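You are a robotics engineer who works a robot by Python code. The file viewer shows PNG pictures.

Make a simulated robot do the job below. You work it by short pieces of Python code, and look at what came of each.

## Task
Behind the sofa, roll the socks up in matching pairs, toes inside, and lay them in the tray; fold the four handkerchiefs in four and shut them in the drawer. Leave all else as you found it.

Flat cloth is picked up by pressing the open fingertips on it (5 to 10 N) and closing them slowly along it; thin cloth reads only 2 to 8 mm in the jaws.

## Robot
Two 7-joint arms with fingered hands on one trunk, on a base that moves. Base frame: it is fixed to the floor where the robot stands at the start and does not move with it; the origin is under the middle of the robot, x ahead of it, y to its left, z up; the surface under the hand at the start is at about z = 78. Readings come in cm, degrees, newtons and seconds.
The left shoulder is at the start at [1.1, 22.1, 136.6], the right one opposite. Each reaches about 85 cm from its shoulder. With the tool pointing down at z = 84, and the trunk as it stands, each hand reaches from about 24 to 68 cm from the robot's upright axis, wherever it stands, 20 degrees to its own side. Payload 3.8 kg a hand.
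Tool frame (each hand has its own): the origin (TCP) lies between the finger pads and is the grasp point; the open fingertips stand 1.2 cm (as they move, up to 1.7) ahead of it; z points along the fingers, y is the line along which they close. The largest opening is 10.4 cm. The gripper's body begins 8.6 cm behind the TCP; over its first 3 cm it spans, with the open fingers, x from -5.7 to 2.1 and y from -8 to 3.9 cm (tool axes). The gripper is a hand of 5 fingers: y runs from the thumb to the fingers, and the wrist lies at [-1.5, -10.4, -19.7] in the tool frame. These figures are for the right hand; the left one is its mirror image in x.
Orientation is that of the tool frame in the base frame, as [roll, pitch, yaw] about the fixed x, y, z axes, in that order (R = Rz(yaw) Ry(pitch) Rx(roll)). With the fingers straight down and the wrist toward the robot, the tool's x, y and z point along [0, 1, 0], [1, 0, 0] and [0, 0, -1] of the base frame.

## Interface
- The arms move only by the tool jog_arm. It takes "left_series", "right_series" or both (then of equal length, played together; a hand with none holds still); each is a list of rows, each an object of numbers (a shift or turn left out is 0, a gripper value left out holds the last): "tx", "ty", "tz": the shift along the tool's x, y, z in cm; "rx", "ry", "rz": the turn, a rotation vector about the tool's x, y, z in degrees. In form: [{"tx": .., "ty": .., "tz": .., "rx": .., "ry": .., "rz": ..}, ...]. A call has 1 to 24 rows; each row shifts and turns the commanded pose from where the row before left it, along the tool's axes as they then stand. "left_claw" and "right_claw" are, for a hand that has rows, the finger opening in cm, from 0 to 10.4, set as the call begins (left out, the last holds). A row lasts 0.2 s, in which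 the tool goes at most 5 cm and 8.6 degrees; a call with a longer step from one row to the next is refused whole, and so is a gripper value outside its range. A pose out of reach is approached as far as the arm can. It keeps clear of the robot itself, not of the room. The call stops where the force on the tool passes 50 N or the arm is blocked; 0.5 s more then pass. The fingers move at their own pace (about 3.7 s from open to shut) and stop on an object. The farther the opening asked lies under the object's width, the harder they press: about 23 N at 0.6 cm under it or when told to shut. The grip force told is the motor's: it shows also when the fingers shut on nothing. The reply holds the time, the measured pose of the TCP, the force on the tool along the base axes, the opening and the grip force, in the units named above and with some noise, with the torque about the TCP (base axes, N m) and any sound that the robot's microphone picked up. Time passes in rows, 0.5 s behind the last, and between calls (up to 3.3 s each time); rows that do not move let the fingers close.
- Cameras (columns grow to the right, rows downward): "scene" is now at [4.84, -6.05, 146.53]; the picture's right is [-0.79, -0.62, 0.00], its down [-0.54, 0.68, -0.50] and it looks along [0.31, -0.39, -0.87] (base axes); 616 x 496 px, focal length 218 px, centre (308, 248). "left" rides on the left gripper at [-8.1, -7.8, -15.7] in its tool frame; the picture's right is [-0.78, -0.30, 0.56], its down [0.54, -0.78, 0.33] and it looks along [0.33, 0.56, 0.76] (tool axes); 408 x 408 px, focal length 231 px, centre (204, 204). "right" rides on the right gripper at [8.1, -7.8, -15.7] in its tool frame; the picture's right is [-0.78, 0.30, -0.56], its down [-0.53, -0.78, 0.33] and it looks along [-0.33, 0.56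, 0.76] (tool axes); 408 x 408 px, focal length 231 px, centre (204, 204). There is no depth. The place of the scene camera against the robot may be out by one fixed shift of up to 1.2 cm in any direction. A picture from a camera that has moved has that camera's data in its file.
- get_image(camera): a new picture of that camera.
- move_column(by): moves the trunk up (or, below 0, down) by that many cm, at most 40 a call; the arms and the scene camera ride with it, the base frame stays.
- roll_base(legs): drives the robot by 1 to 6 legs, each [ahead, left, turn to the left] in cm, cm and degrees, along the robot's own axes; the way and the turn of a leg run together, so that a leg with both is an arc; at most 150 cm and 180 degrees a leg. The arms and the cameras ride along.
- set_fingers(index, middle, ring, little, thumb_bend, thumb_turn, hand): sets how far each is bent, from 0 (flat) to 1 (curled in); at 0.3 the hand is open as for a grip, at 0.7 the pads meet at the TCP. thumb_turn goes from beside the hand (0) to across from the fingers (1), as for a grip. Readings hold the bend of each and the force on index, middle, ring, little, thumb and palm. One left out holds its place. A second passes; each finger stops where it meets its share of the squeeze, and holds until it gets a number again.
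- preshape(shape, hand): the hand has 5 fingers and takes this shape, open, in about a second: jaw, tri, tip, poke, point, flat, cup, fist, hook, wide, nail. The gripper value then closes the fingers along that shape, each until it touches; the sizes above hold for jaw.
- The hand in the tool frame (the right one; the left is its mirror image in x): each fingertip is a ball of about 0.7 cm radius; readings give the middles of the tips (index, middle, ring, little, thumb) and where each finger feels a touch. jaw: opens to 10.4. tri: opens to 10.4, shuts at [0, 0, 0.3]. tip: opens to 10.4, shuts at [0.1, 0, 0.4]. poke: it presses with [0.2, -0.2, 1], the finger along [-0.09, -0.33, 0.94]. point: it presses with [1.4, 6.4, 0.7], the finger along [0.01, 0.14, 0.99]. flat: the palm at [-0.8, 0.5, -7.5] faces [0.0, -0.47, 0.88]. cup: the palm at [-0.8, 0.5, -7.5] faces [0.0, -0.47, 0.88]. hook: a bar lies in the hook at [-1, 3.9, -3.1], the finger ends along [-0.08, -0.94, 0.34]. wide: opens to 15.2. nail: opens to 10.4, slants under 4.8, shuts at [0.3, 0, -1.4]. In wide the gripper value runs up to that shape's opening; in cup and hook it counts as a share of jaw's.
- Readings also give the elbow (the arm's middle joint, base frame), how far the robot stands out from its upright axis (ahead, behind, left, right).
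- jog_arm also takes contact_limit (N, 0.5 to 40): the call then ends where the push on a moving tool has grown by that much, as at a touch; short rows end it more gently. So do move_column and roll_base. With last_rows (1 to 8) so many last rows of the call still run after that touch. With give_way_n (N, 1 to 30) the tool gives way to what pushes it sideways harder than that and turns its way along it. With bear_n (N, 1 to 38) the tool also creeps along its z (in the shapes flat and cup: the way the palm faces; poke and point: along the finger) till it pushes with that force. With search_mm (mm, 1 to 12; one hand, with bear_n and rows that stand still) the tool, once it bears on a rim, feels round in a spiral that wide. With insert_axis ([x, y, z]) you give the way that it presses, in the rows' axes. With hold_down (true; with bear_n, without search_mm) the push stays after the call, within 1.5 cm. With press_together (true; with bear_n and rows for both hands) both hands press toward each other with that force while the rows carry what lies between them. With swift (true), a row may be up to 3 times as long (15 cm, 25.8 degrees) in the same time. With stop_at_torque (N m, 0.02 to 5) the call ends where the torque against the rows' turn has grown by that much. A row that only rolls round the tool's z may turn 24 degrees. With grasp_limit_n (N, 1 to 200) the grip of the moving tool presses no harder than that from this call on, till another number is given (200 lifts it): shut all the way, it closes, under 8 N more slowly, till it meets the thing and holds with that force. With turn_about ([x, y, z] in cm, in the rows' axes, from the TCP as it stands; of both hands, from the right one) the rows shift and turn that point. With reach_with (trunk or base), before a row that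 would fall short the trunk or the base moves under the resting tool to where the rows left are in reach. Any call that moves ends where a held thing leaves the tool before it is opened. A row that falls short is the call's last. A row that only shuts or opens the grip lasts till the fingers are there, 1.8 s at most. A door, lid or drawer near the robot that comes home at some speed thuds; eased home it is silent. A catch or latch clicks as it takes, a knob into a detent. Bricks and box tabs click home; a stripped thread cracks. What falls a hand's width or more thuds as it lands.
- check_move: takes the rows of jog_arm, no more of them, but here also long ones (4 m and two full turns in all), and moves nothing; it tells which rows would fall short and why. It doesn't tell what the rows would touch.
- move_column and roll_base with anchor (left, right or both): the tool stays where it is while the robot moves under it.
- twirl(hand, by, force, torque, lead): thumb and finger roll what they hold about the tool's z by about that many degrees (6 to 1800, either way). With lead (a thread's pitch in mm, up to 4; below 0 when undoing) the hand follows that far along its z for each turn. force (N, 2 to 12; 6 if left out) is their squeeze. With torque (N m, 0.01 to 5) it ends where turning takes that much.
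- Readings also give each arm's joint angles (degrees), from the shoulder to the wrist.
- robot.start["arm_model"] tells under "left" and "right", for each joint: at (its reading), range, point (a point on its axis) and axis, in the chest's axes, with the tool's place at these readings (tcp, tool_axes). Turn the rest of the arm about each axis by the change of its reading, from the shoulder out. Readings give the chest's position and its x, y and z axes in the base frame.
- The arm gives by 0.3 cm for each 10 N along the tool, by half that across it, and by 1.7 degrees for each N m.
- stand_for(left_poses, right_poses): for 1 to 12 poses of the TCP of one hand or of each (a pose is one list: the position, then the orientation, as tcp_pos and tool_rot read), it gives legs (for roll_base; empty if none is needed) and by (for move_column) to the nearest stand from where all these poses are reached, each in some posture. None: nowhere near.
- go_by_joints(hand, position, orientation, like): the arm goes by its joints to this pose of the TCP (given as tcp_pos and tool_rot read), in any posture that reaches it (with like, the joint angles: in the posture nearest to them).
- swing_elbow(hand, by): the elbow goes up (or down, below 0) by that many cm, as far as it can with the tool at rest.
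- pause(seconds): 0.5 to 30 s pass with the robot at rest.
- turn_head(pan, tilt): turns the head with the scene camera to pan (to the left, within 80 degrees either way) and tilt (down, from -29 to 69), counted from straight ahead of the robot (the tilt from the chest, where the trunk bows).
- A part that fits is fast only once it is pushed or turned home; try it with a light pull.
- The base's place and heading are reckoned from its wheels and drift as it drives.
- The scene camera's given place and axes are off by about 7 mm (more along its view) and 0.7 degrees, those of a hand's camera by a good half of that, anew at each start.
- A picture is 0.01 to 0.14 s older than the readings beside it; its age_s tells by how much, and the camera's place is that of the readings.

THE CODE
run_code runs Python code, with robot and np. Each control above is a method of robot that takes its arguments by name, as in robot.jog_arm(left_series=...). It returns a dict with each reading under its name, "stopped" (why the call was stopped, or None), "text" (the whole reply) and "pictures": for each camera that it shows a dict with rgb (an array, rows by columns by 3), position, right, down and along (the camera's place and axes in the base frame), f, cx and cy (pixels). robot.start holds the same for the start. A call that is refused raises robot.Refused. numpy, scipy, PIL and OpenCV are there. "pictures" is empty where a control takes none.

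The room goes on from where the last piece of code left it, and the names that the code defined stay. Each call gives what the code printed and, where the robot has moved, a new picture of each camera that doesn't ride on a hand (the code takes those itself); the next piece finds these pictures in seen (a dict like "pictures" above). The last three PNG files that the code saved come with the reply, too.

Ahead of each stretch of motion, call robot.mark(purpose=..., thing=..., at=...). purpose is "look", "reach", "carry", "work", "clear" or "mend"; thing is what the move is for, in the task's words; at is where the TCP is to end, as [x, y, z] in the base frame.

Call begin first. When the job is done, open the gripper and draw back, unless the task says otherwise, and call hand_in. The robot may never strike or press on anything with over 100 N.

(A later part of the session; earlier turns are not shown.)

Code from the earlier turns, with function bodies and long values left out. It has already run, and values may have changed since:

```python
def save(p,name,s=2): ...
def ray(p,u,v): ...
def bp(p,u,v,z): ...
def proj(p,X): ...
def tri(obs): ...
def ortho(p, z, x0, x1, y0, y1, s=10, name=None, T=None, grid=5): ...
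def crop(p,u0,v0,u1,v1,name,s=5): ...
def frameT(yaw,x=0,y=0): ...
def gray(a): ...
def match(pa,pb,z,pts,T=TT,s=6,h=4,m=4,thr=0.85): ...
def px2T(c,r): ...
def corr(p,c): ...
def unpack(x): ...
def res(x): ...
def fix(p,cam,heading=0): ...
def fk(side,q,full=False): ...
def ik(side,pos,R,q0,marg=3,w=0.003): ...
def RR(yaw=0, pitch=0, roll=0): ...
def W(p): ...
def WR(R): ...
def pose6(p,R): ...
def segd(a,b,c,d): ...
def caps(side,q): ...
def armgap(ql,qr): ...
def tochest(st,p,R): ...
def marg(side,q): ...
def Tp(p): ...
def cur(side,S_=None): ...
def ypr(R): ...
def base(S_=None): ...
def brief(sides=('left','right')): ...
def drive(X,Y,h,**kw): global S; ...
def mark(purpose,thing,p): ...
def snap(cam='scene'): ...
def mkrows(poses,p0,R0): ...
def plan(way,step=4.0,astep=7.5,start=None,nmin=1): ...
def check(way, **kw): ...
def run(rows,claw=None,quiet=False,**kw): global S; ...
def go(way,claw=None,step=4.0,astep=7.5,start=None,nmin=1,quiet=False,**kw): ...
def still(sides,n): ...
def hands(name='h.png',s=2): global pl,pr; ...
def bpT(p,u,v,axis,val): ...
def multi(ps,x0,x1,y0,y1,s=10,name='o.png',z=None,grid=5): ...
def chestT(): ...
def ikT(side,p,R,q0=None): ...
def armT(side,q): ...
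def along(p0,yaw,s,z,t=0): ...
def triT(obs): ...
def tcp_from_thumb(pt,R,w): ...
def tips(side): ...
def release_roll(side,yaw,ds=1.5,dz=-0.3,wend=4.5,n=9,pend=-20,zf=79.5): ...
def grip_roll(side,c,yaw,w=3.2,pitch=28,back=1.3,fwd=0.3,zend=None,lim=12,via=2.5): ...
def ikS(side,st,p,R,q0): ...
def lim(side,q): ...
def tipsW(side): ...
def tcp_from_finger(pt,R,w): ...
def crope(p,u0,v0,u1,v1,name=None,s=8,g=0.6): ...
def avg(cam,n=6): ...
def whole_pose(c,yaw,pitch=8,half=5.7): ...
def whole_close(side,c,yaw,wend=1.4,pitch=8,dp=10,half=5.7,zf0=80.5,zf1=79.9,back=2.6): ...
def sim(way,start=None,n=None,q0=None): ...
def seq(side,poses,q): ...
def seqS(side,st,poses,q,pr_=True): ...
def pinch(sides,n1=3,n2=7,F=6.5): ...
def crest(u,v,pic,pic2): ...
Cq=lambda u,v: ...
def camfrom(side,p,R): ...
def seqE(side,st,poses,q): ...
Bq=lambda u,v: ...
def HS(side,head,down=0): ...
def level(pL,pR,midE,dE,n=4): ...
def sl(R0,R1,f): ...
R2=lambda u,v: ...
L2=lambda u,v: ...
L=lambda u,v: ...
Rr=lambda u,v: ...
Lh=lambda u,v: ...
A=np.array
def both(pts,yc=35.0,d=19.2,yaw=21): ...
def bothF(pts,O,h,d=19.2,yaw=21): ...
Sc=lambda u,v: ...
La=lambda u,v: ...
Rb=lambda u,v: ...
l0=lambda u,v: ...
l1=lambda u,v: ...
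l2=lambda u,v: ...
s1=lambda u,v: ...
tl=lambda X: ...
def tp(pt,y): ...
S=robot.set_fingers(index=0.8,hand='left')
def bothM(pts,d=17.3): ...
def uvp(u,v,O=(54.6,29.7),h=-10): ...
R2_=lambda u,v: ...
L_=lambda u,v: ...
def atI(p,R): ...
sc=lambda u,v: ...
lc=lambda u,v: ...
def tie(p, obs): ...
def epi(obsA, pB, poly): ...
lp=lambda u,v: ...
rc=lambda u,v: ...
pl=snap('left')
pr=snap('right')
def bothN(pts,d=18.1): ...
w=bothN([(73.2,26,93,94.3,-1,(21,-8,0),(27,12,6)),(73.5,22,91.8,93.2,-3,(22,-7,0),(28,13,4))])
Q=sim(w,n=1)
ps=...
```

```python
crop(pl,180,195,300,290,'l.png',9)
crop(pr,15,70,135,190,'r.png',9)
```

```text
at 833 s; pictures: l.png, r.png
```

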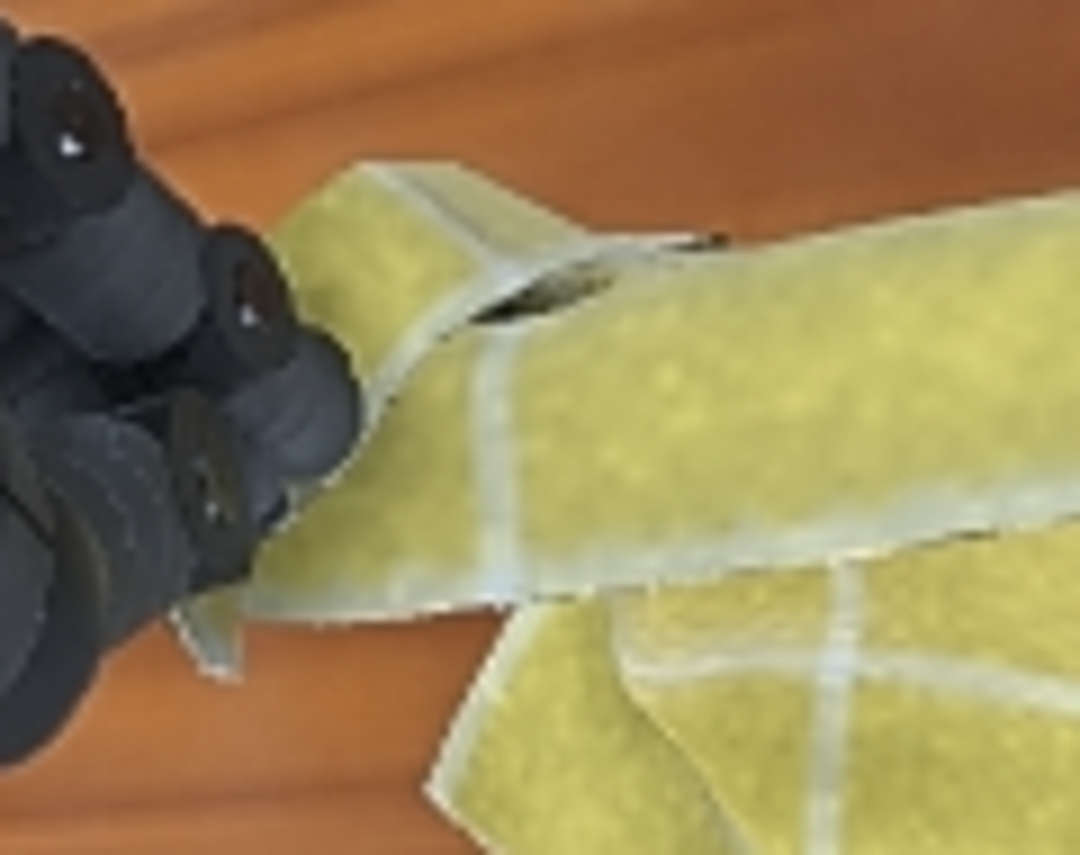

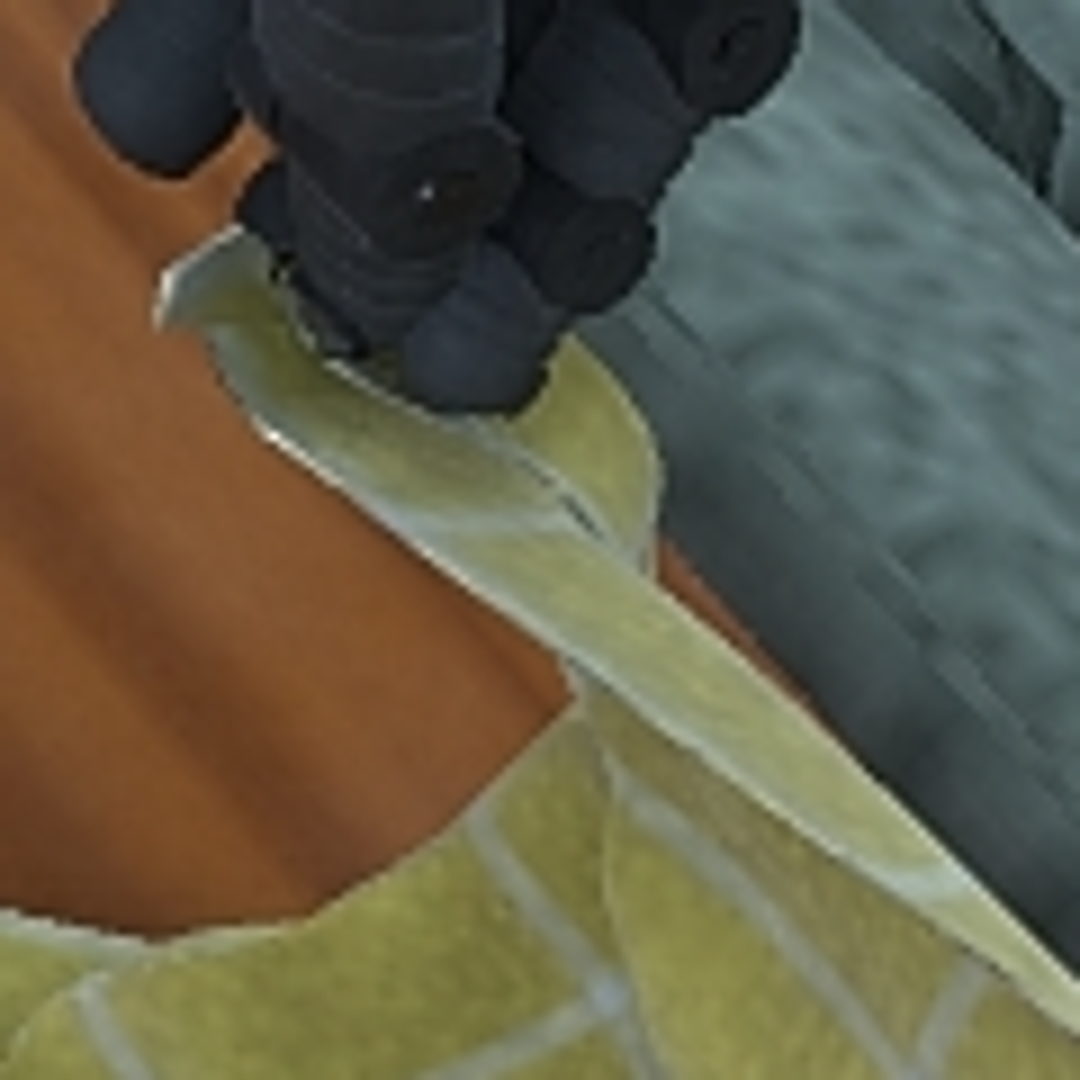

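```python
L_=lambda u,v:(180+u/9,195+v/9);R_2=lambda u,v:(15+u/9,70+v/9)
for nm,a,b in [('G',(228,680),(160,325)),('hem6',(505,598),(405,530)),('side6',(500,275),(640,570))]:
    try: print(nm,triT([(pl,*L_(*a)),(pr,*R_2(*b))]))
    except Exception as e: print(nm,triT([(pl,L_(*a)),(pr,R_2(*b))]))
print(cur('left')[0],cur('right')[0])
```

```text
G (array([71.76, 32.04, 90.31]), np.float64(1.2))
hem6 (array([72.17, 28.94, 90.6 ]), np.float64(1.2))
side6 (array([75.4 , 29.21, 89.05]), np.float64(1.3))
[73.91985495 31.10881458 91.76      ] [72.9624229  13.01717496 93.22      ]
at 833 s; pictures: none, as the robot has not moved
```

```python
O=A([64.2,25.1]);h=-20
def uv(u,v,O_=None,h_=None):
    a=np.radians(h if h_ is None else h_);return (O if O_ is None else A(O_))+u*A([np.cos(a),np.sin(a)])+v*A([-np.sin(a),np.cos(a)])
w=bothN([(*uv(11,0),88.7,88.7,-14,(22,1,0),(28,17,4)),(*uv(9.6,-0.3),86,86,-18,(20,5,0),(27,22,3)),(*uv(6.3,-0.4),83.5,83.5,-18,(18,7,0),(25,28,2))],d=18.0)
Q=sim(w,n=1)
w2=bothN([(*uv(2.5,-0.45),80.3,79.9,-18,(16,8,0),(23,35,0))],d=18.0)
Q2=sim({s:w[s]+w2[s] for s in w},n=9)
```

```text
0 l [76. 30. 90.] e0.0 25j2 [ 94   2 -96  46  62 -67  66] r [73. 13. 91.] e0.0 55j4 [ 66  47 -62  89  55 -43  23] gap 7.8
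 1 l [77. 30. 89.] e0.0 27j2 [ 93   4 -99  50  57 -60  66] r [72. 13. 89.] e0.0 52j4 [ 60  47 -60  92  41 -42  36] gap 7.1
 2 l [76. 30. 86.] e0.0 32j2 [  91    9 -101   59   51  -55   70] r [70. 13. 86.] e0.0 45j4 [ 49  48 -55  99  19 -42  52] gap 7.0
 3 l [73. 31. 84.] e0.0 39j2 [  90   16 -104   71   43  -55   78] r [67. 14. 84.] e0.0 39j4 [ 37  47 -51 105  -1 -42  63] gap 7.3
 3 l [73. 31. 84.] e0.0 39j2 [  90   16 -104   71   43  -55   78] r [67. 14. 84.] e0.0 39j4 [ 37  47 -51 105  -1 -42  63] gap 7.3
 0 l [76. 30. 91.] e0.0 25j2 [ 94   2 -96  46  62 -67  66] r [73. 13. 91.] e0.0 55j4 [ 67  47 -62  89  56 -43  22] gap 7.8
 5 l [69. 32. 80.] e0.0 41j3 [  87   21 -106   81   34  -55   85] r [64. 15. 80.] e0.0 37j4 [ 24  43 -49 107 -28 -43  77] gap 8.3
at 833 s; pictures: none, as the robot has not moved
```

```python
mark('work','yellow handkerchief (first fold)',w2['left'][-1][0])
go(w,step=1.5,astep=4.5)
print(S['left_fingertips'][4],S['right_fingertips'][4])
ps=snap('scene');hands();crop(ps,310,100,490,260,'s.png',7)
multi([ps,pl,pr],52,86,6,44,s=14,name='o.png',grid=5)
```

```text
t 835.4 stopped: None base [ 7.4 30.   0.1] chest [  8.   29.9 116.6] bow 7.3
  left [72.79 31.07 83.47] ypr [-0.3  6.9  0. ] F [-0.1 -0.9 -0.3] w 0.0 g 13.1 ff [0.1, 0.0, 0.1, 0.0, 0.0, 0.1] q [91, 16, -106, 72, 44, -54, 79]
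  right [67.26 14.02 83.58] ypr [ 7.  28.2  2.2] F [0.4 0.3 0.2] w 0.0 g 12.7 ff [0.0, 0.0, 0.1, 0.0, 0.0, 0.1] q [41, 49, -56, 105, -2, -42, 68]
  ! left joints allow a turn about the tool's z of: [30.0, -60.0]
  ! right joints allow a turn about the tool's z of: [190.0, -40.0]
[0.18, -0.23, 0.06] [0.02, -0.9, 0.45]
at 837 s; pictures: scene, h.png, s.png, o.png
```

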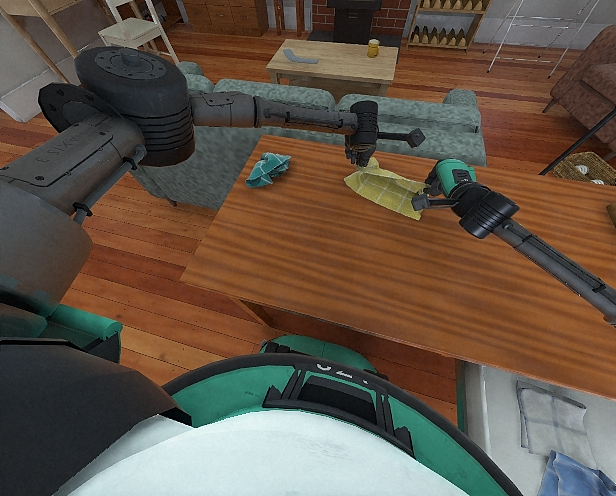

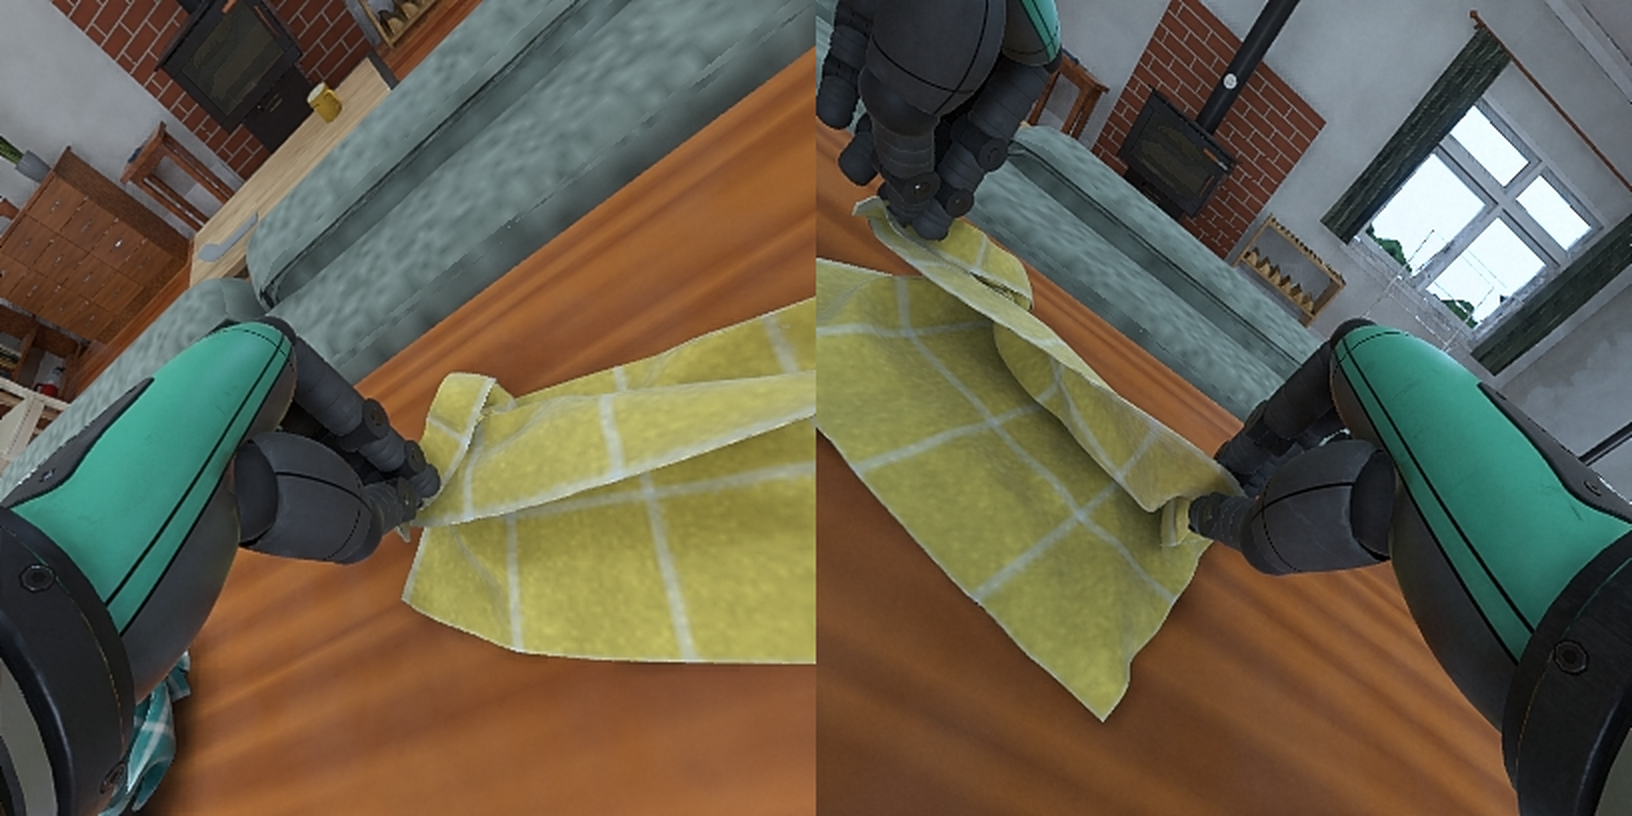

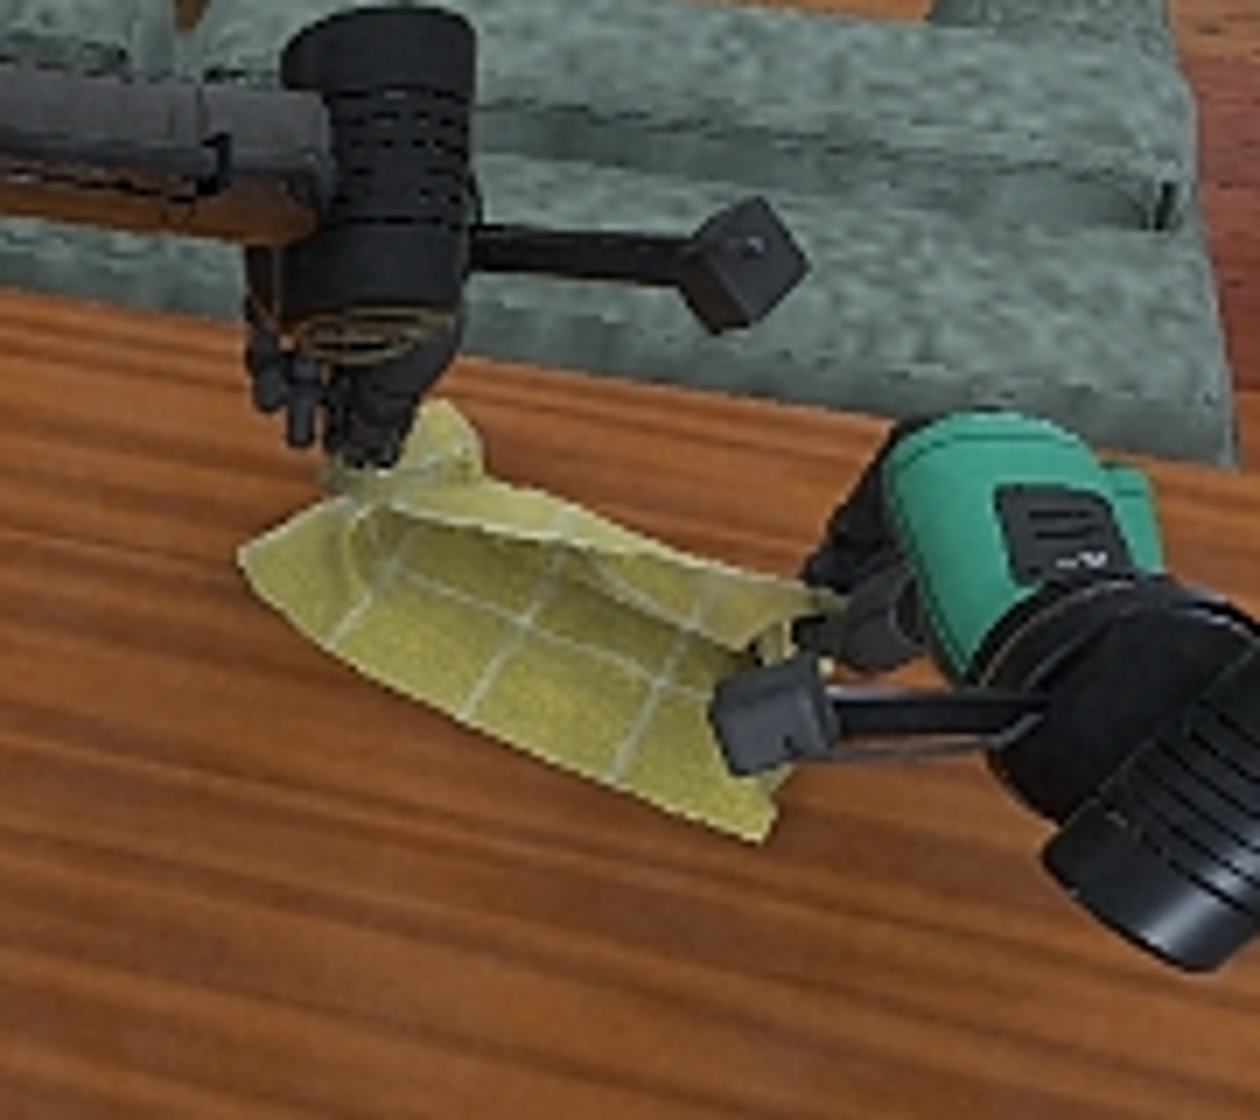

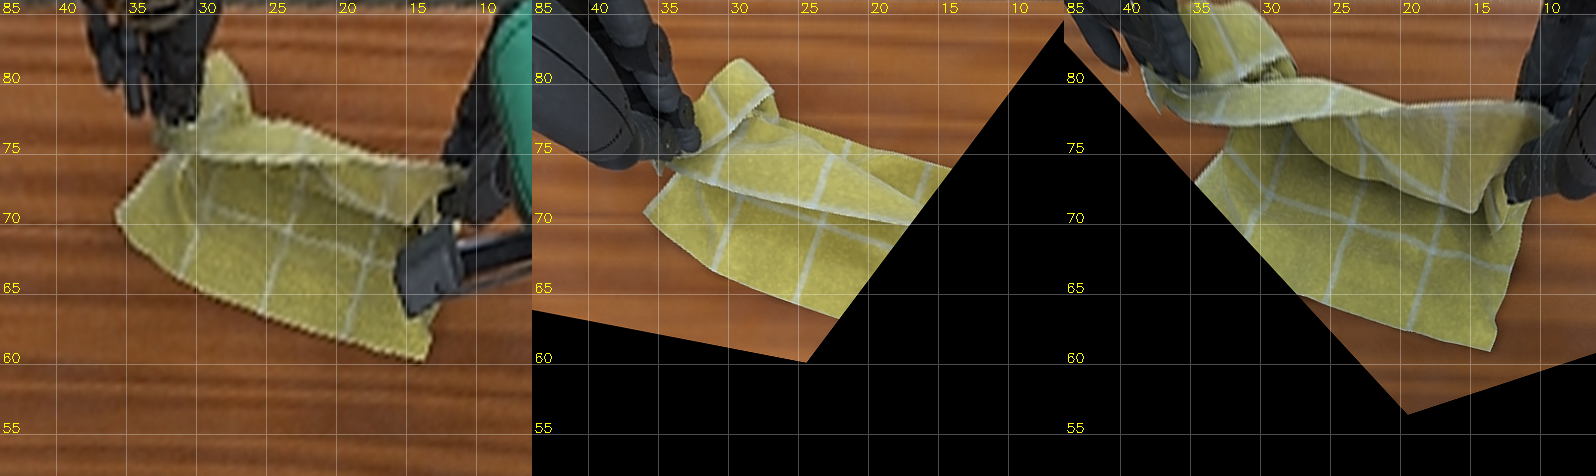

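```python
crop(pr,70,130,240,310,'r.png',7)
crop(pl,190,130,408,340,'l.png',5)
```

```text
at 837 s; pictures: r.png, l.png
```

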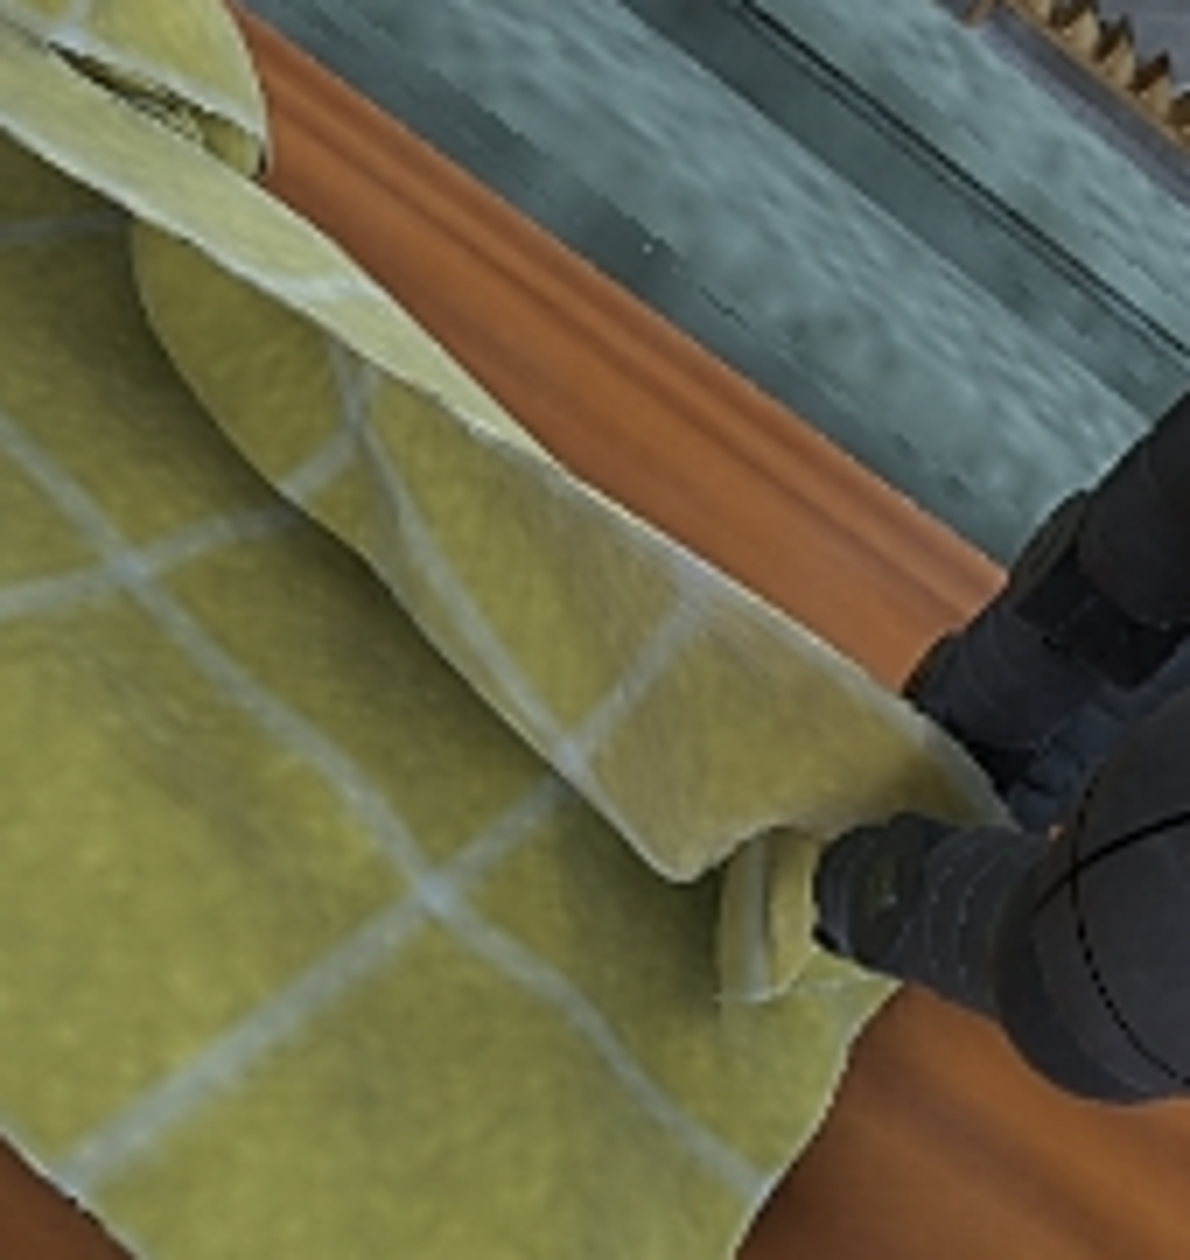

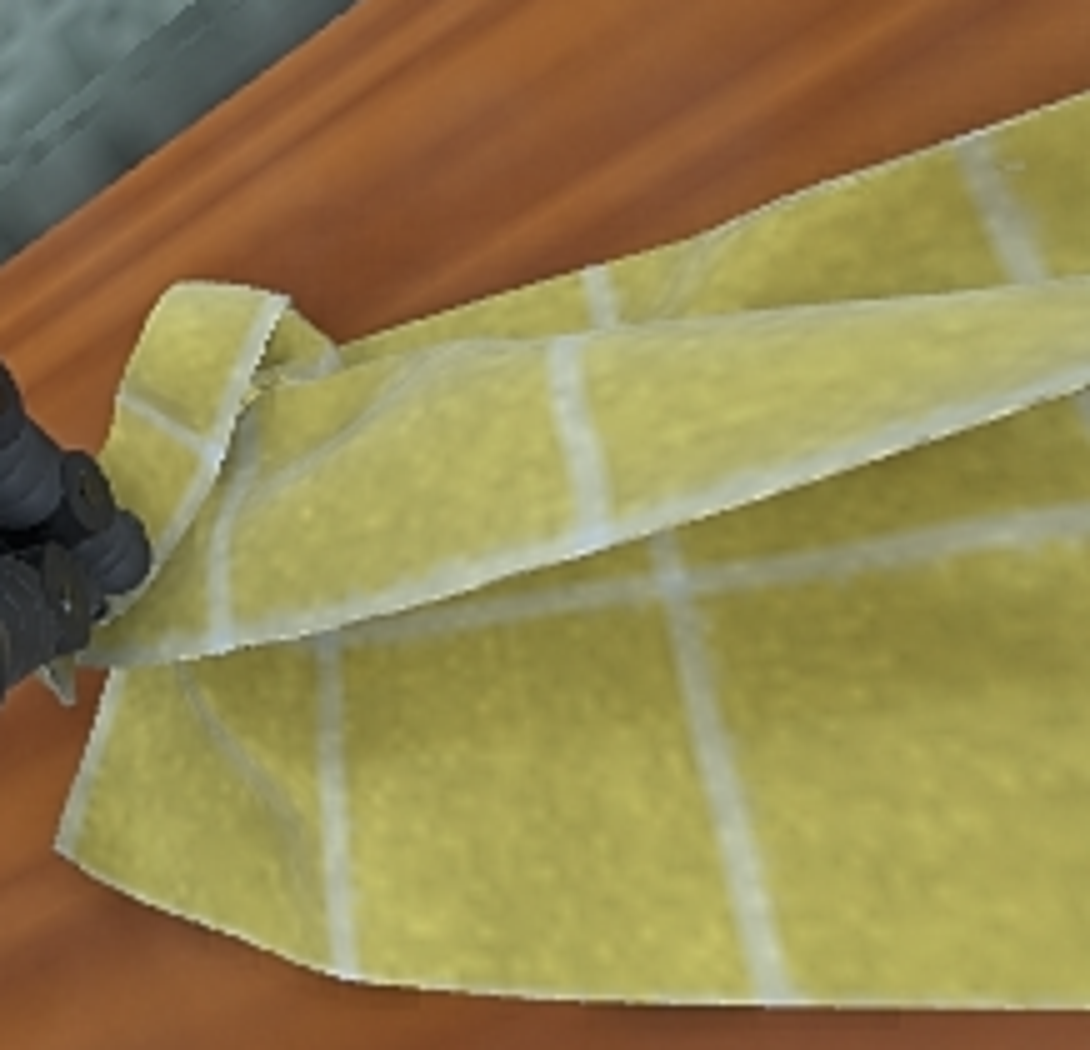

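```python
w=bothN([(*uv(3.6,-0.4),83.2,83.6,-20,(18,8,0),(25,36,2)),(*uv(2.2,-0.45),81.6,82.2,-20,(17,9,0),(24,41,0))],d=18.0)
Q=sim(w,n=1)
go(w,step=1.2,astep=4)
print(S['left_fingertips'][4],S['right_fingertips'][4])
ps=snap('scene');hands();crop(ps,310,100,490,260,'s.png',7)
multi([ps,pl,pr],52,86,6,44,s=14,name='o.png',grid=5)
```

```text
0 l [71. 32. 83.] e0.0 40j3 [  92   20 -107   79   40  -54   82] r [65. 15. 84.] e0.0 33j4 [ 32  49 -53 111 -19 -44  78] gap 8.1
 1 l [69. 32. 82.] e0.0 38j3 [  90   22 -109   84   35  -54   86] r [63. 15. 82.] e0.0 33j4 [ 25  46 -53 111 -37 -47  87] gap 8.1
 1 l [69. 32. 82.] e0.0 38j3 [  90   22 -109   84   35  -54   86] r [63. 15. 82.] e0.0 33j4 [ 25  46 -53 111 -37 -47  87] gap 8.1
t 838.6 stopped: None base [ 7.4 30.   0.1] chest [  8.   29.9 116.5] bow 7.3
  left [69.17 32.42 81.61] ypr [-2.9  9.2  0.2] F [-0.1 -0.9 -0.2] w 0.0 g 13.3 ff [0.0, 0.0, 0.1, 0.1, 0.2, 0.1] q [91, 22, -109, 84, 35, -54, 87]
  right [63.   15.45 82.15] ypr [ 4.3 40.8 -0.3] F [ 0.7  0.2 -0.2] w 0.0 g 12.9 ff [0.0, 0.1, 0.0, 0.1, 0.0, 0.0] q [24, 45, -51, 111, -37, -46, 85]
  ! left joints allow a turn about the tool's z of: [40.0, -90.0]
  ! right joints allow a turn about the tool's z of: [140.0, -320.0]
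[0.18, -0.23, 0.06] [0.02, -0.9, 0.45]
at 841 s; pictures: scene, h.png, s.png, o.png
```

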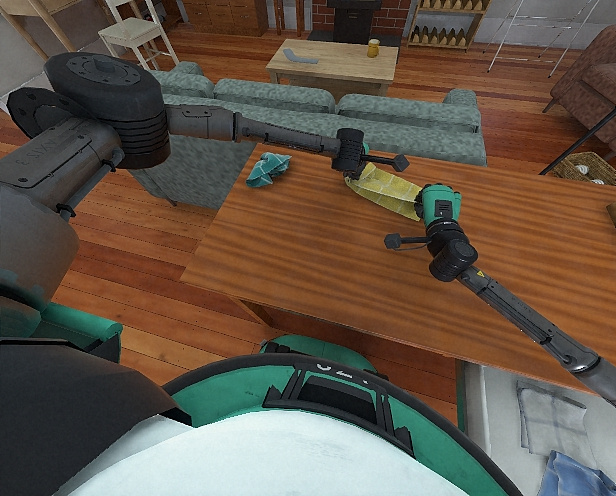

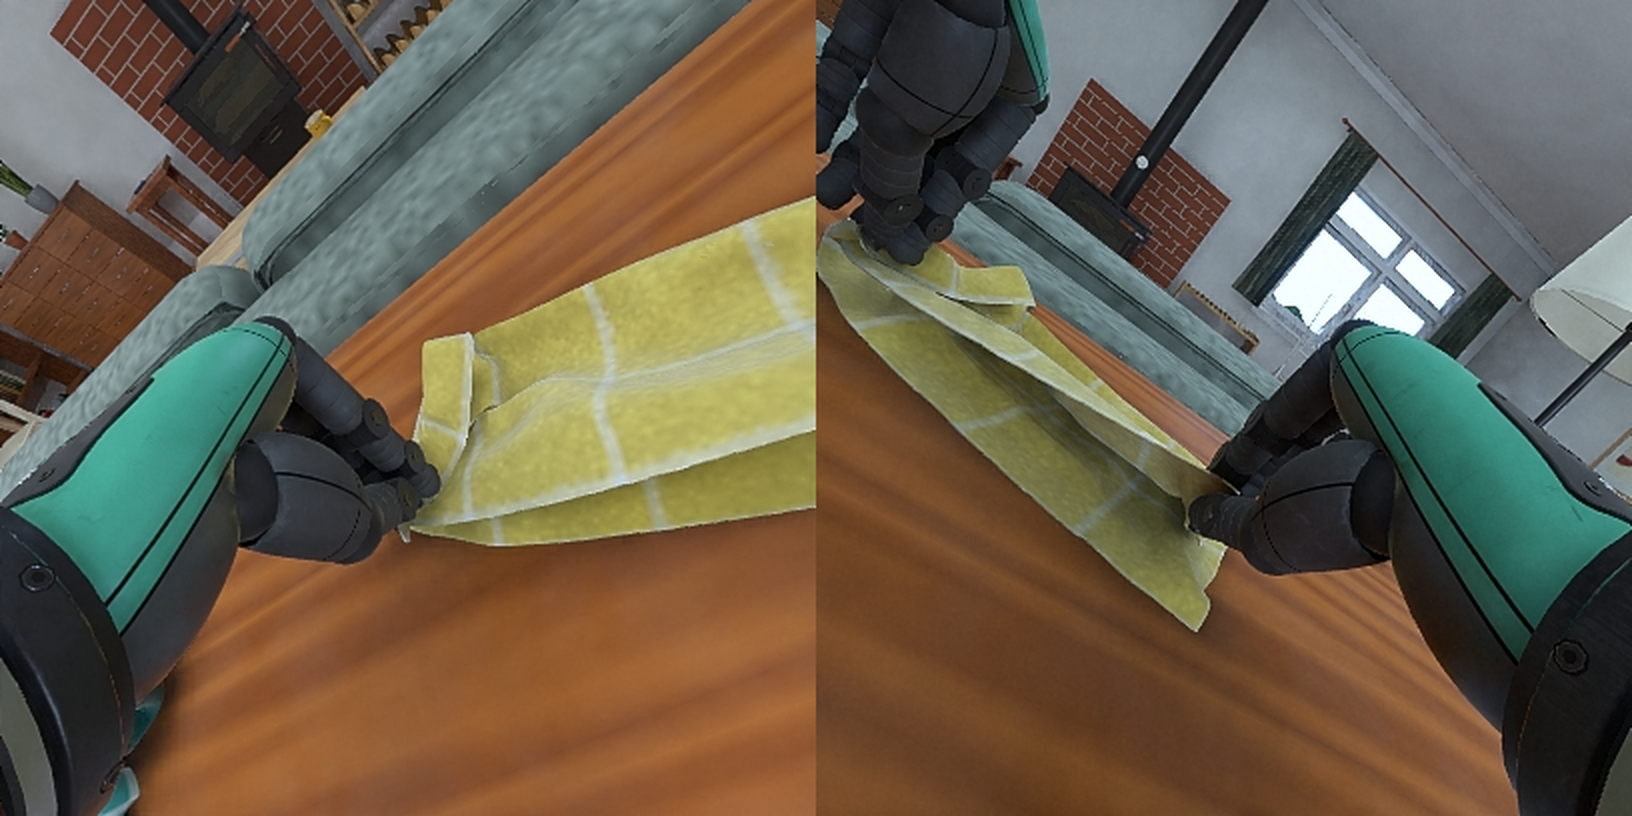

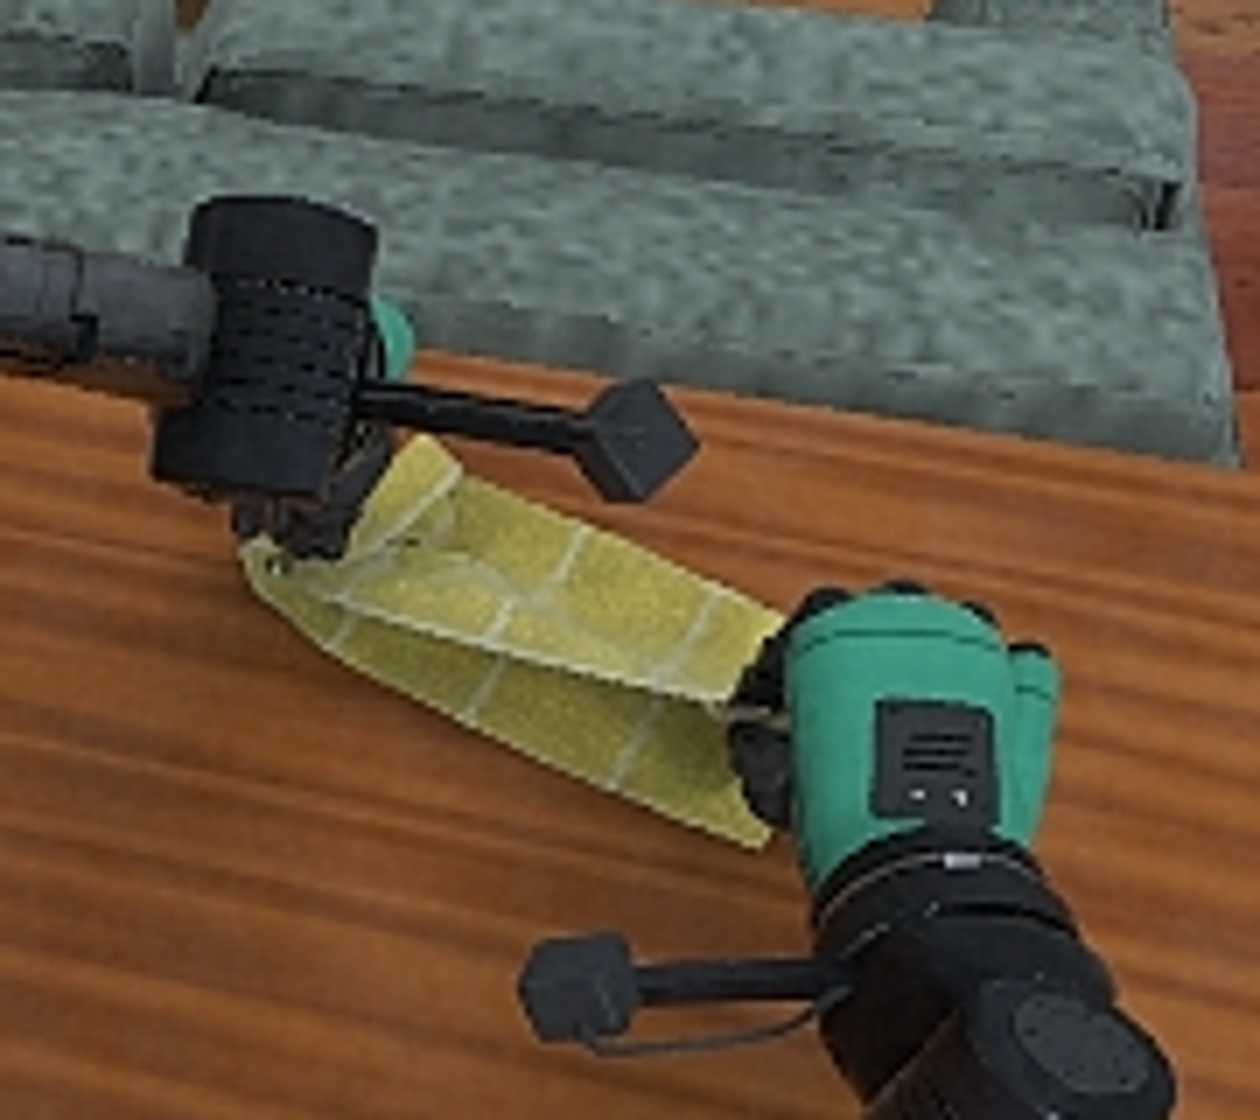

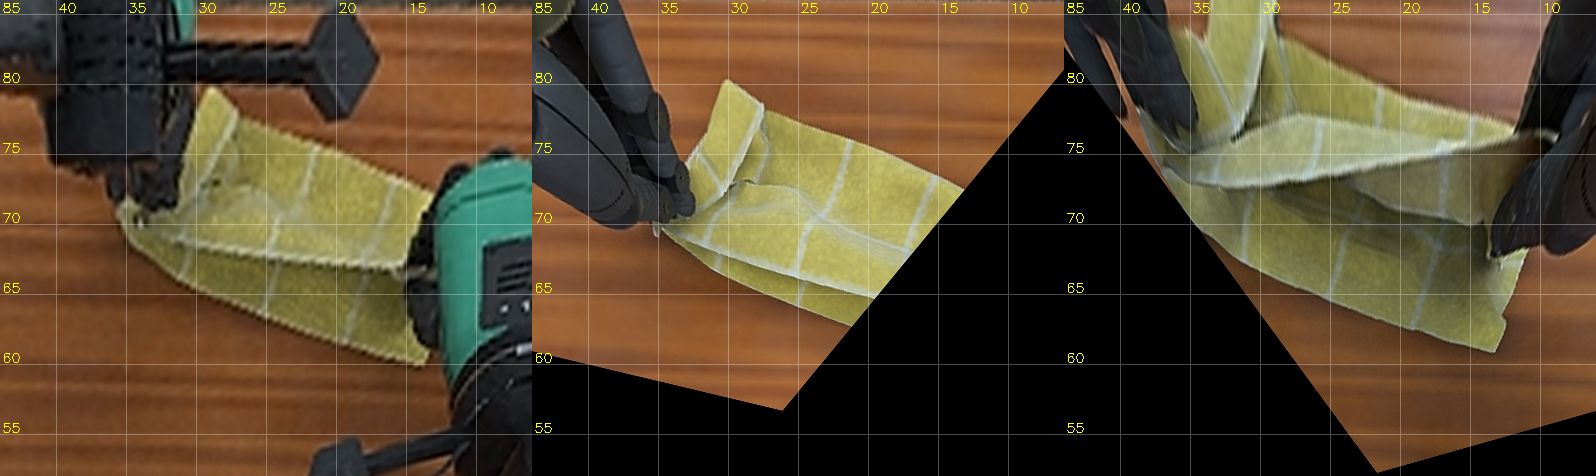

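```python
w=bothN([(*uv(1.9,0.0),80.0,79.9,-20,(16,6,0),(23,38,0))],d=18.0)
go(w,step=1.0,astep=4,quiet=True)
pL,RL=cur('left');pR,R_=cur('right')
eu=A([np.cos(np.radians(h)),np.sin(np.radians(h)),0]);ev=A([-eu[1],eu[0],0]);ez=A([0,0,1.])
mark('clear','yellow handkerchief',pL-2*eu+3*ev+5*ez)
run(still(['left','right'],4),claw={'left':2.6,'right':2.6},quiet=True)
way={'left':[(pL+0.2*ev+0.3*ez,RL),(pL-0.3*eu+1.0*ev+1.4*ez,RL),(pL-1.5*eu+2.5*ev+4.5*ez,RL)],
     'right':[(pR-0.3*eu+0.1*ez,R_),(pR-1.3*eu+0.7*ez,R_),(pR-3.6*eu+2.6*ez,R_)]}
go(way,step=0.8,astep=4)
ps=snap('scene');hands();crop(ps,310,100,490,260,'s.png',7)
multi([ps,pl,pr],52,86,6,44,s=14,name='o.png',grid=5)
```

```text
t 849.4 stopped: None base [ 7.4 30.   0.1] chest [  7.9  29.9 116.6] bow 7.2
  left [68.56 35.78 84.48] ypr [-4.   5.8 -0.2] F [-0.4 -0.5 -0.2] w 2.81 g 0.0 ff [0.0, 0.0, 0.1, 0.1, 0.1, 0.1] q [95, 29, -109, 89, 43, -53, 80]
  right [59.46 17.19 82.09] ypr [ 2.4 38.   0.3] F [0.7 0.1 0.1] w 2.47 g 0.1 ff [0.0, 0.0, 0.0, 0.0, 0.0, 0.0] q [22, 45, -53, 117, -35, -54, 82]
  ! left joints allow a turn about the tool's z of: [30.0, -100.0]
  ! right joints allow a turn about the tool's z of: [120.0, -90.0]
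at 849 s; pictures: scene, h.png, s.png, o.png
```

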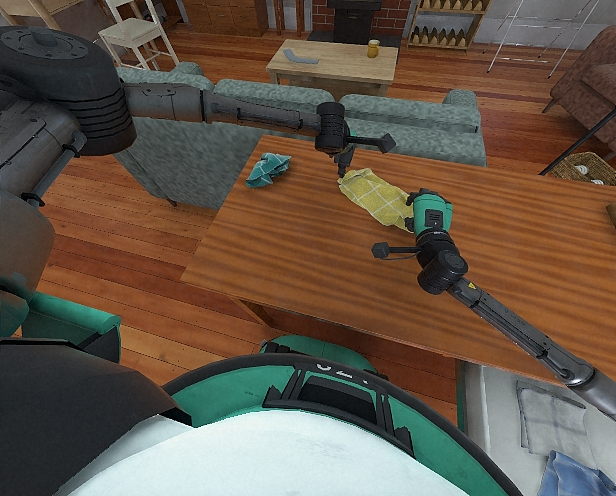

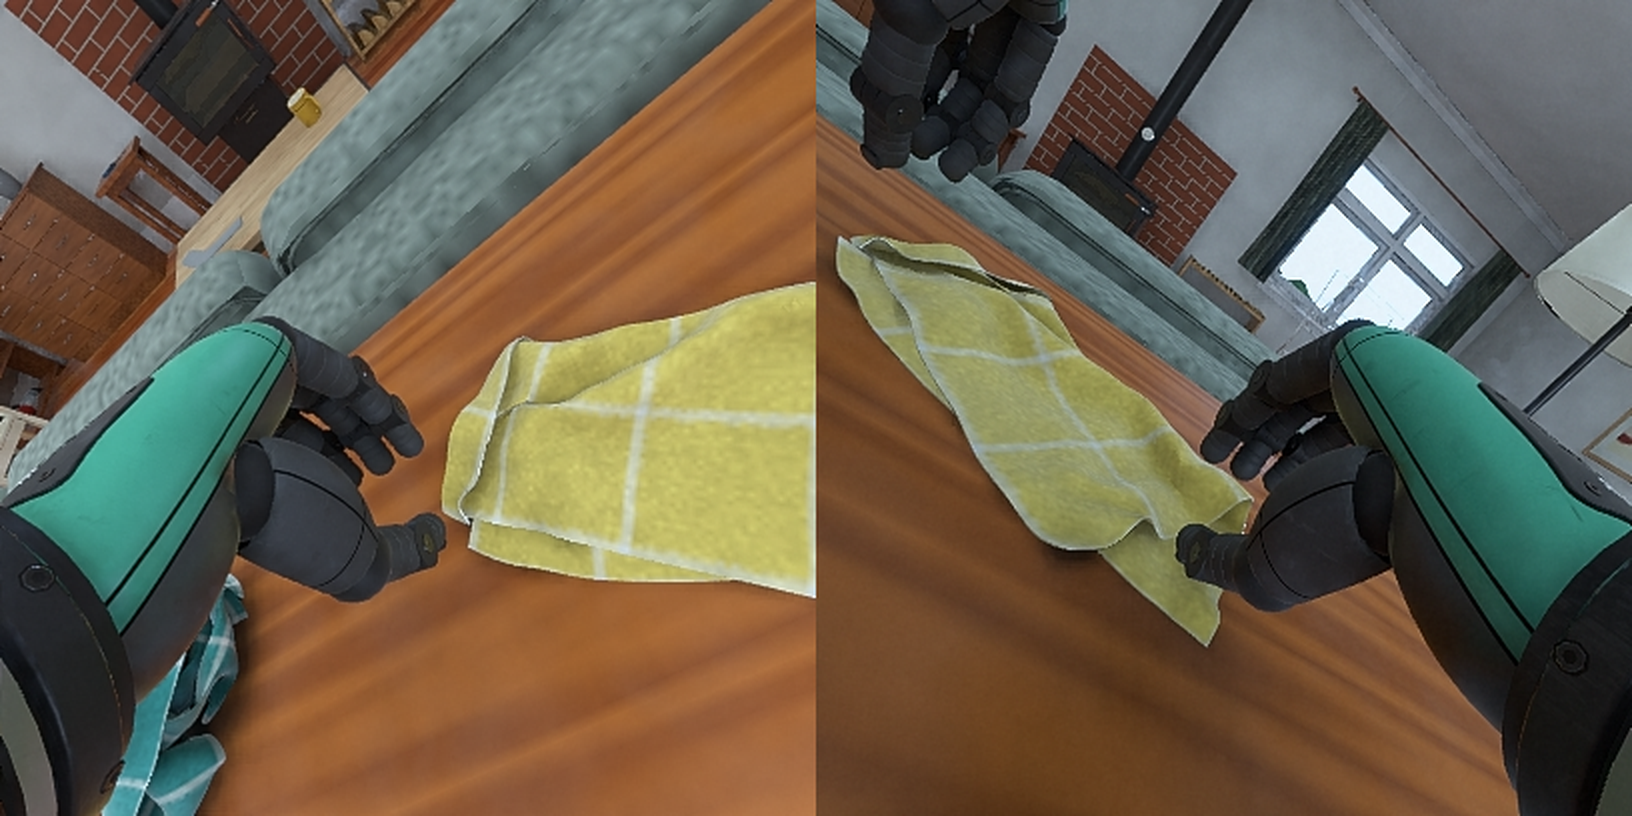

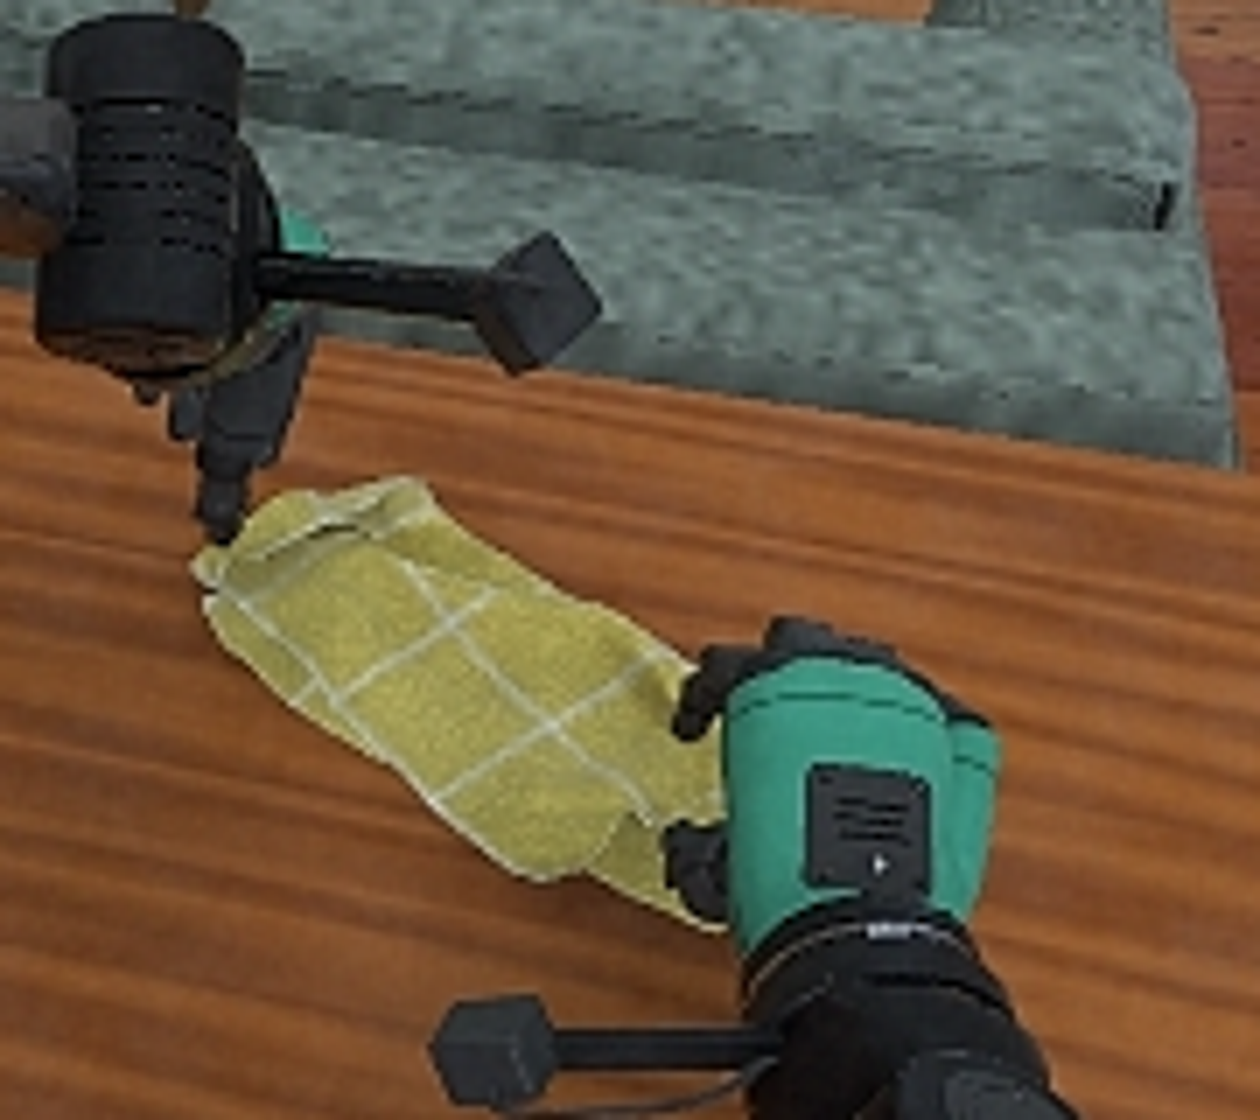

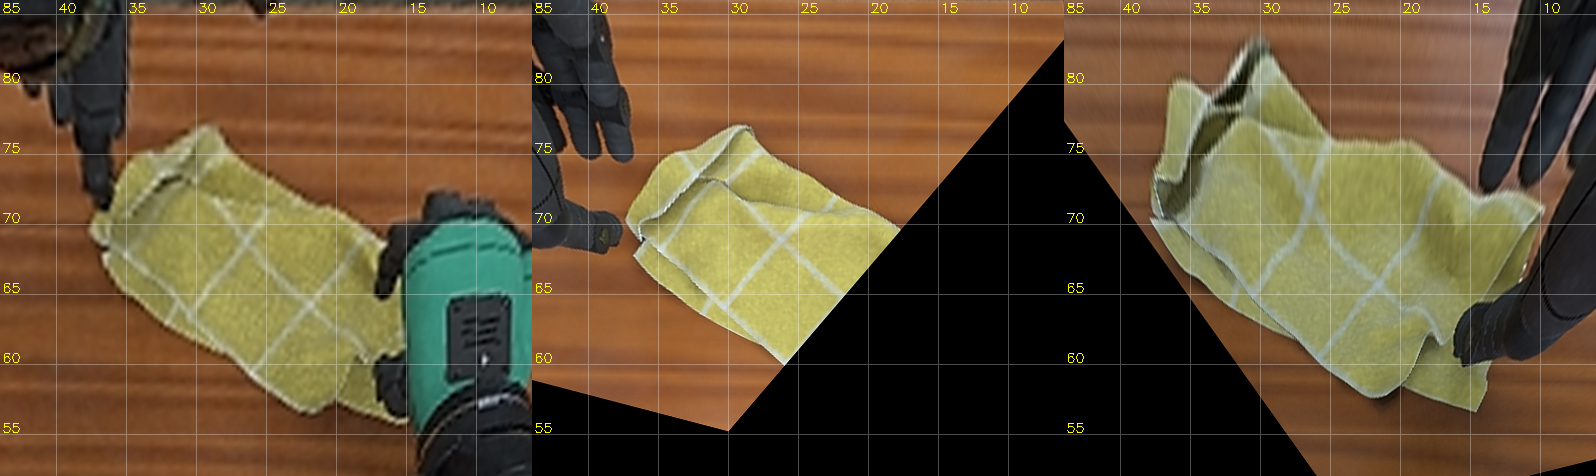

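```python
pr=avg('right',4);pl=avg('left',4)
crop(pr,60,180,240,330,'r.png',7)
crop(pl,205,140,408,310,'l.png',6)
crop(pr,0,105,130,200,'r2.png',9)
```

```text
at 849 s; pictures: r.png, l.png, r2.png
```

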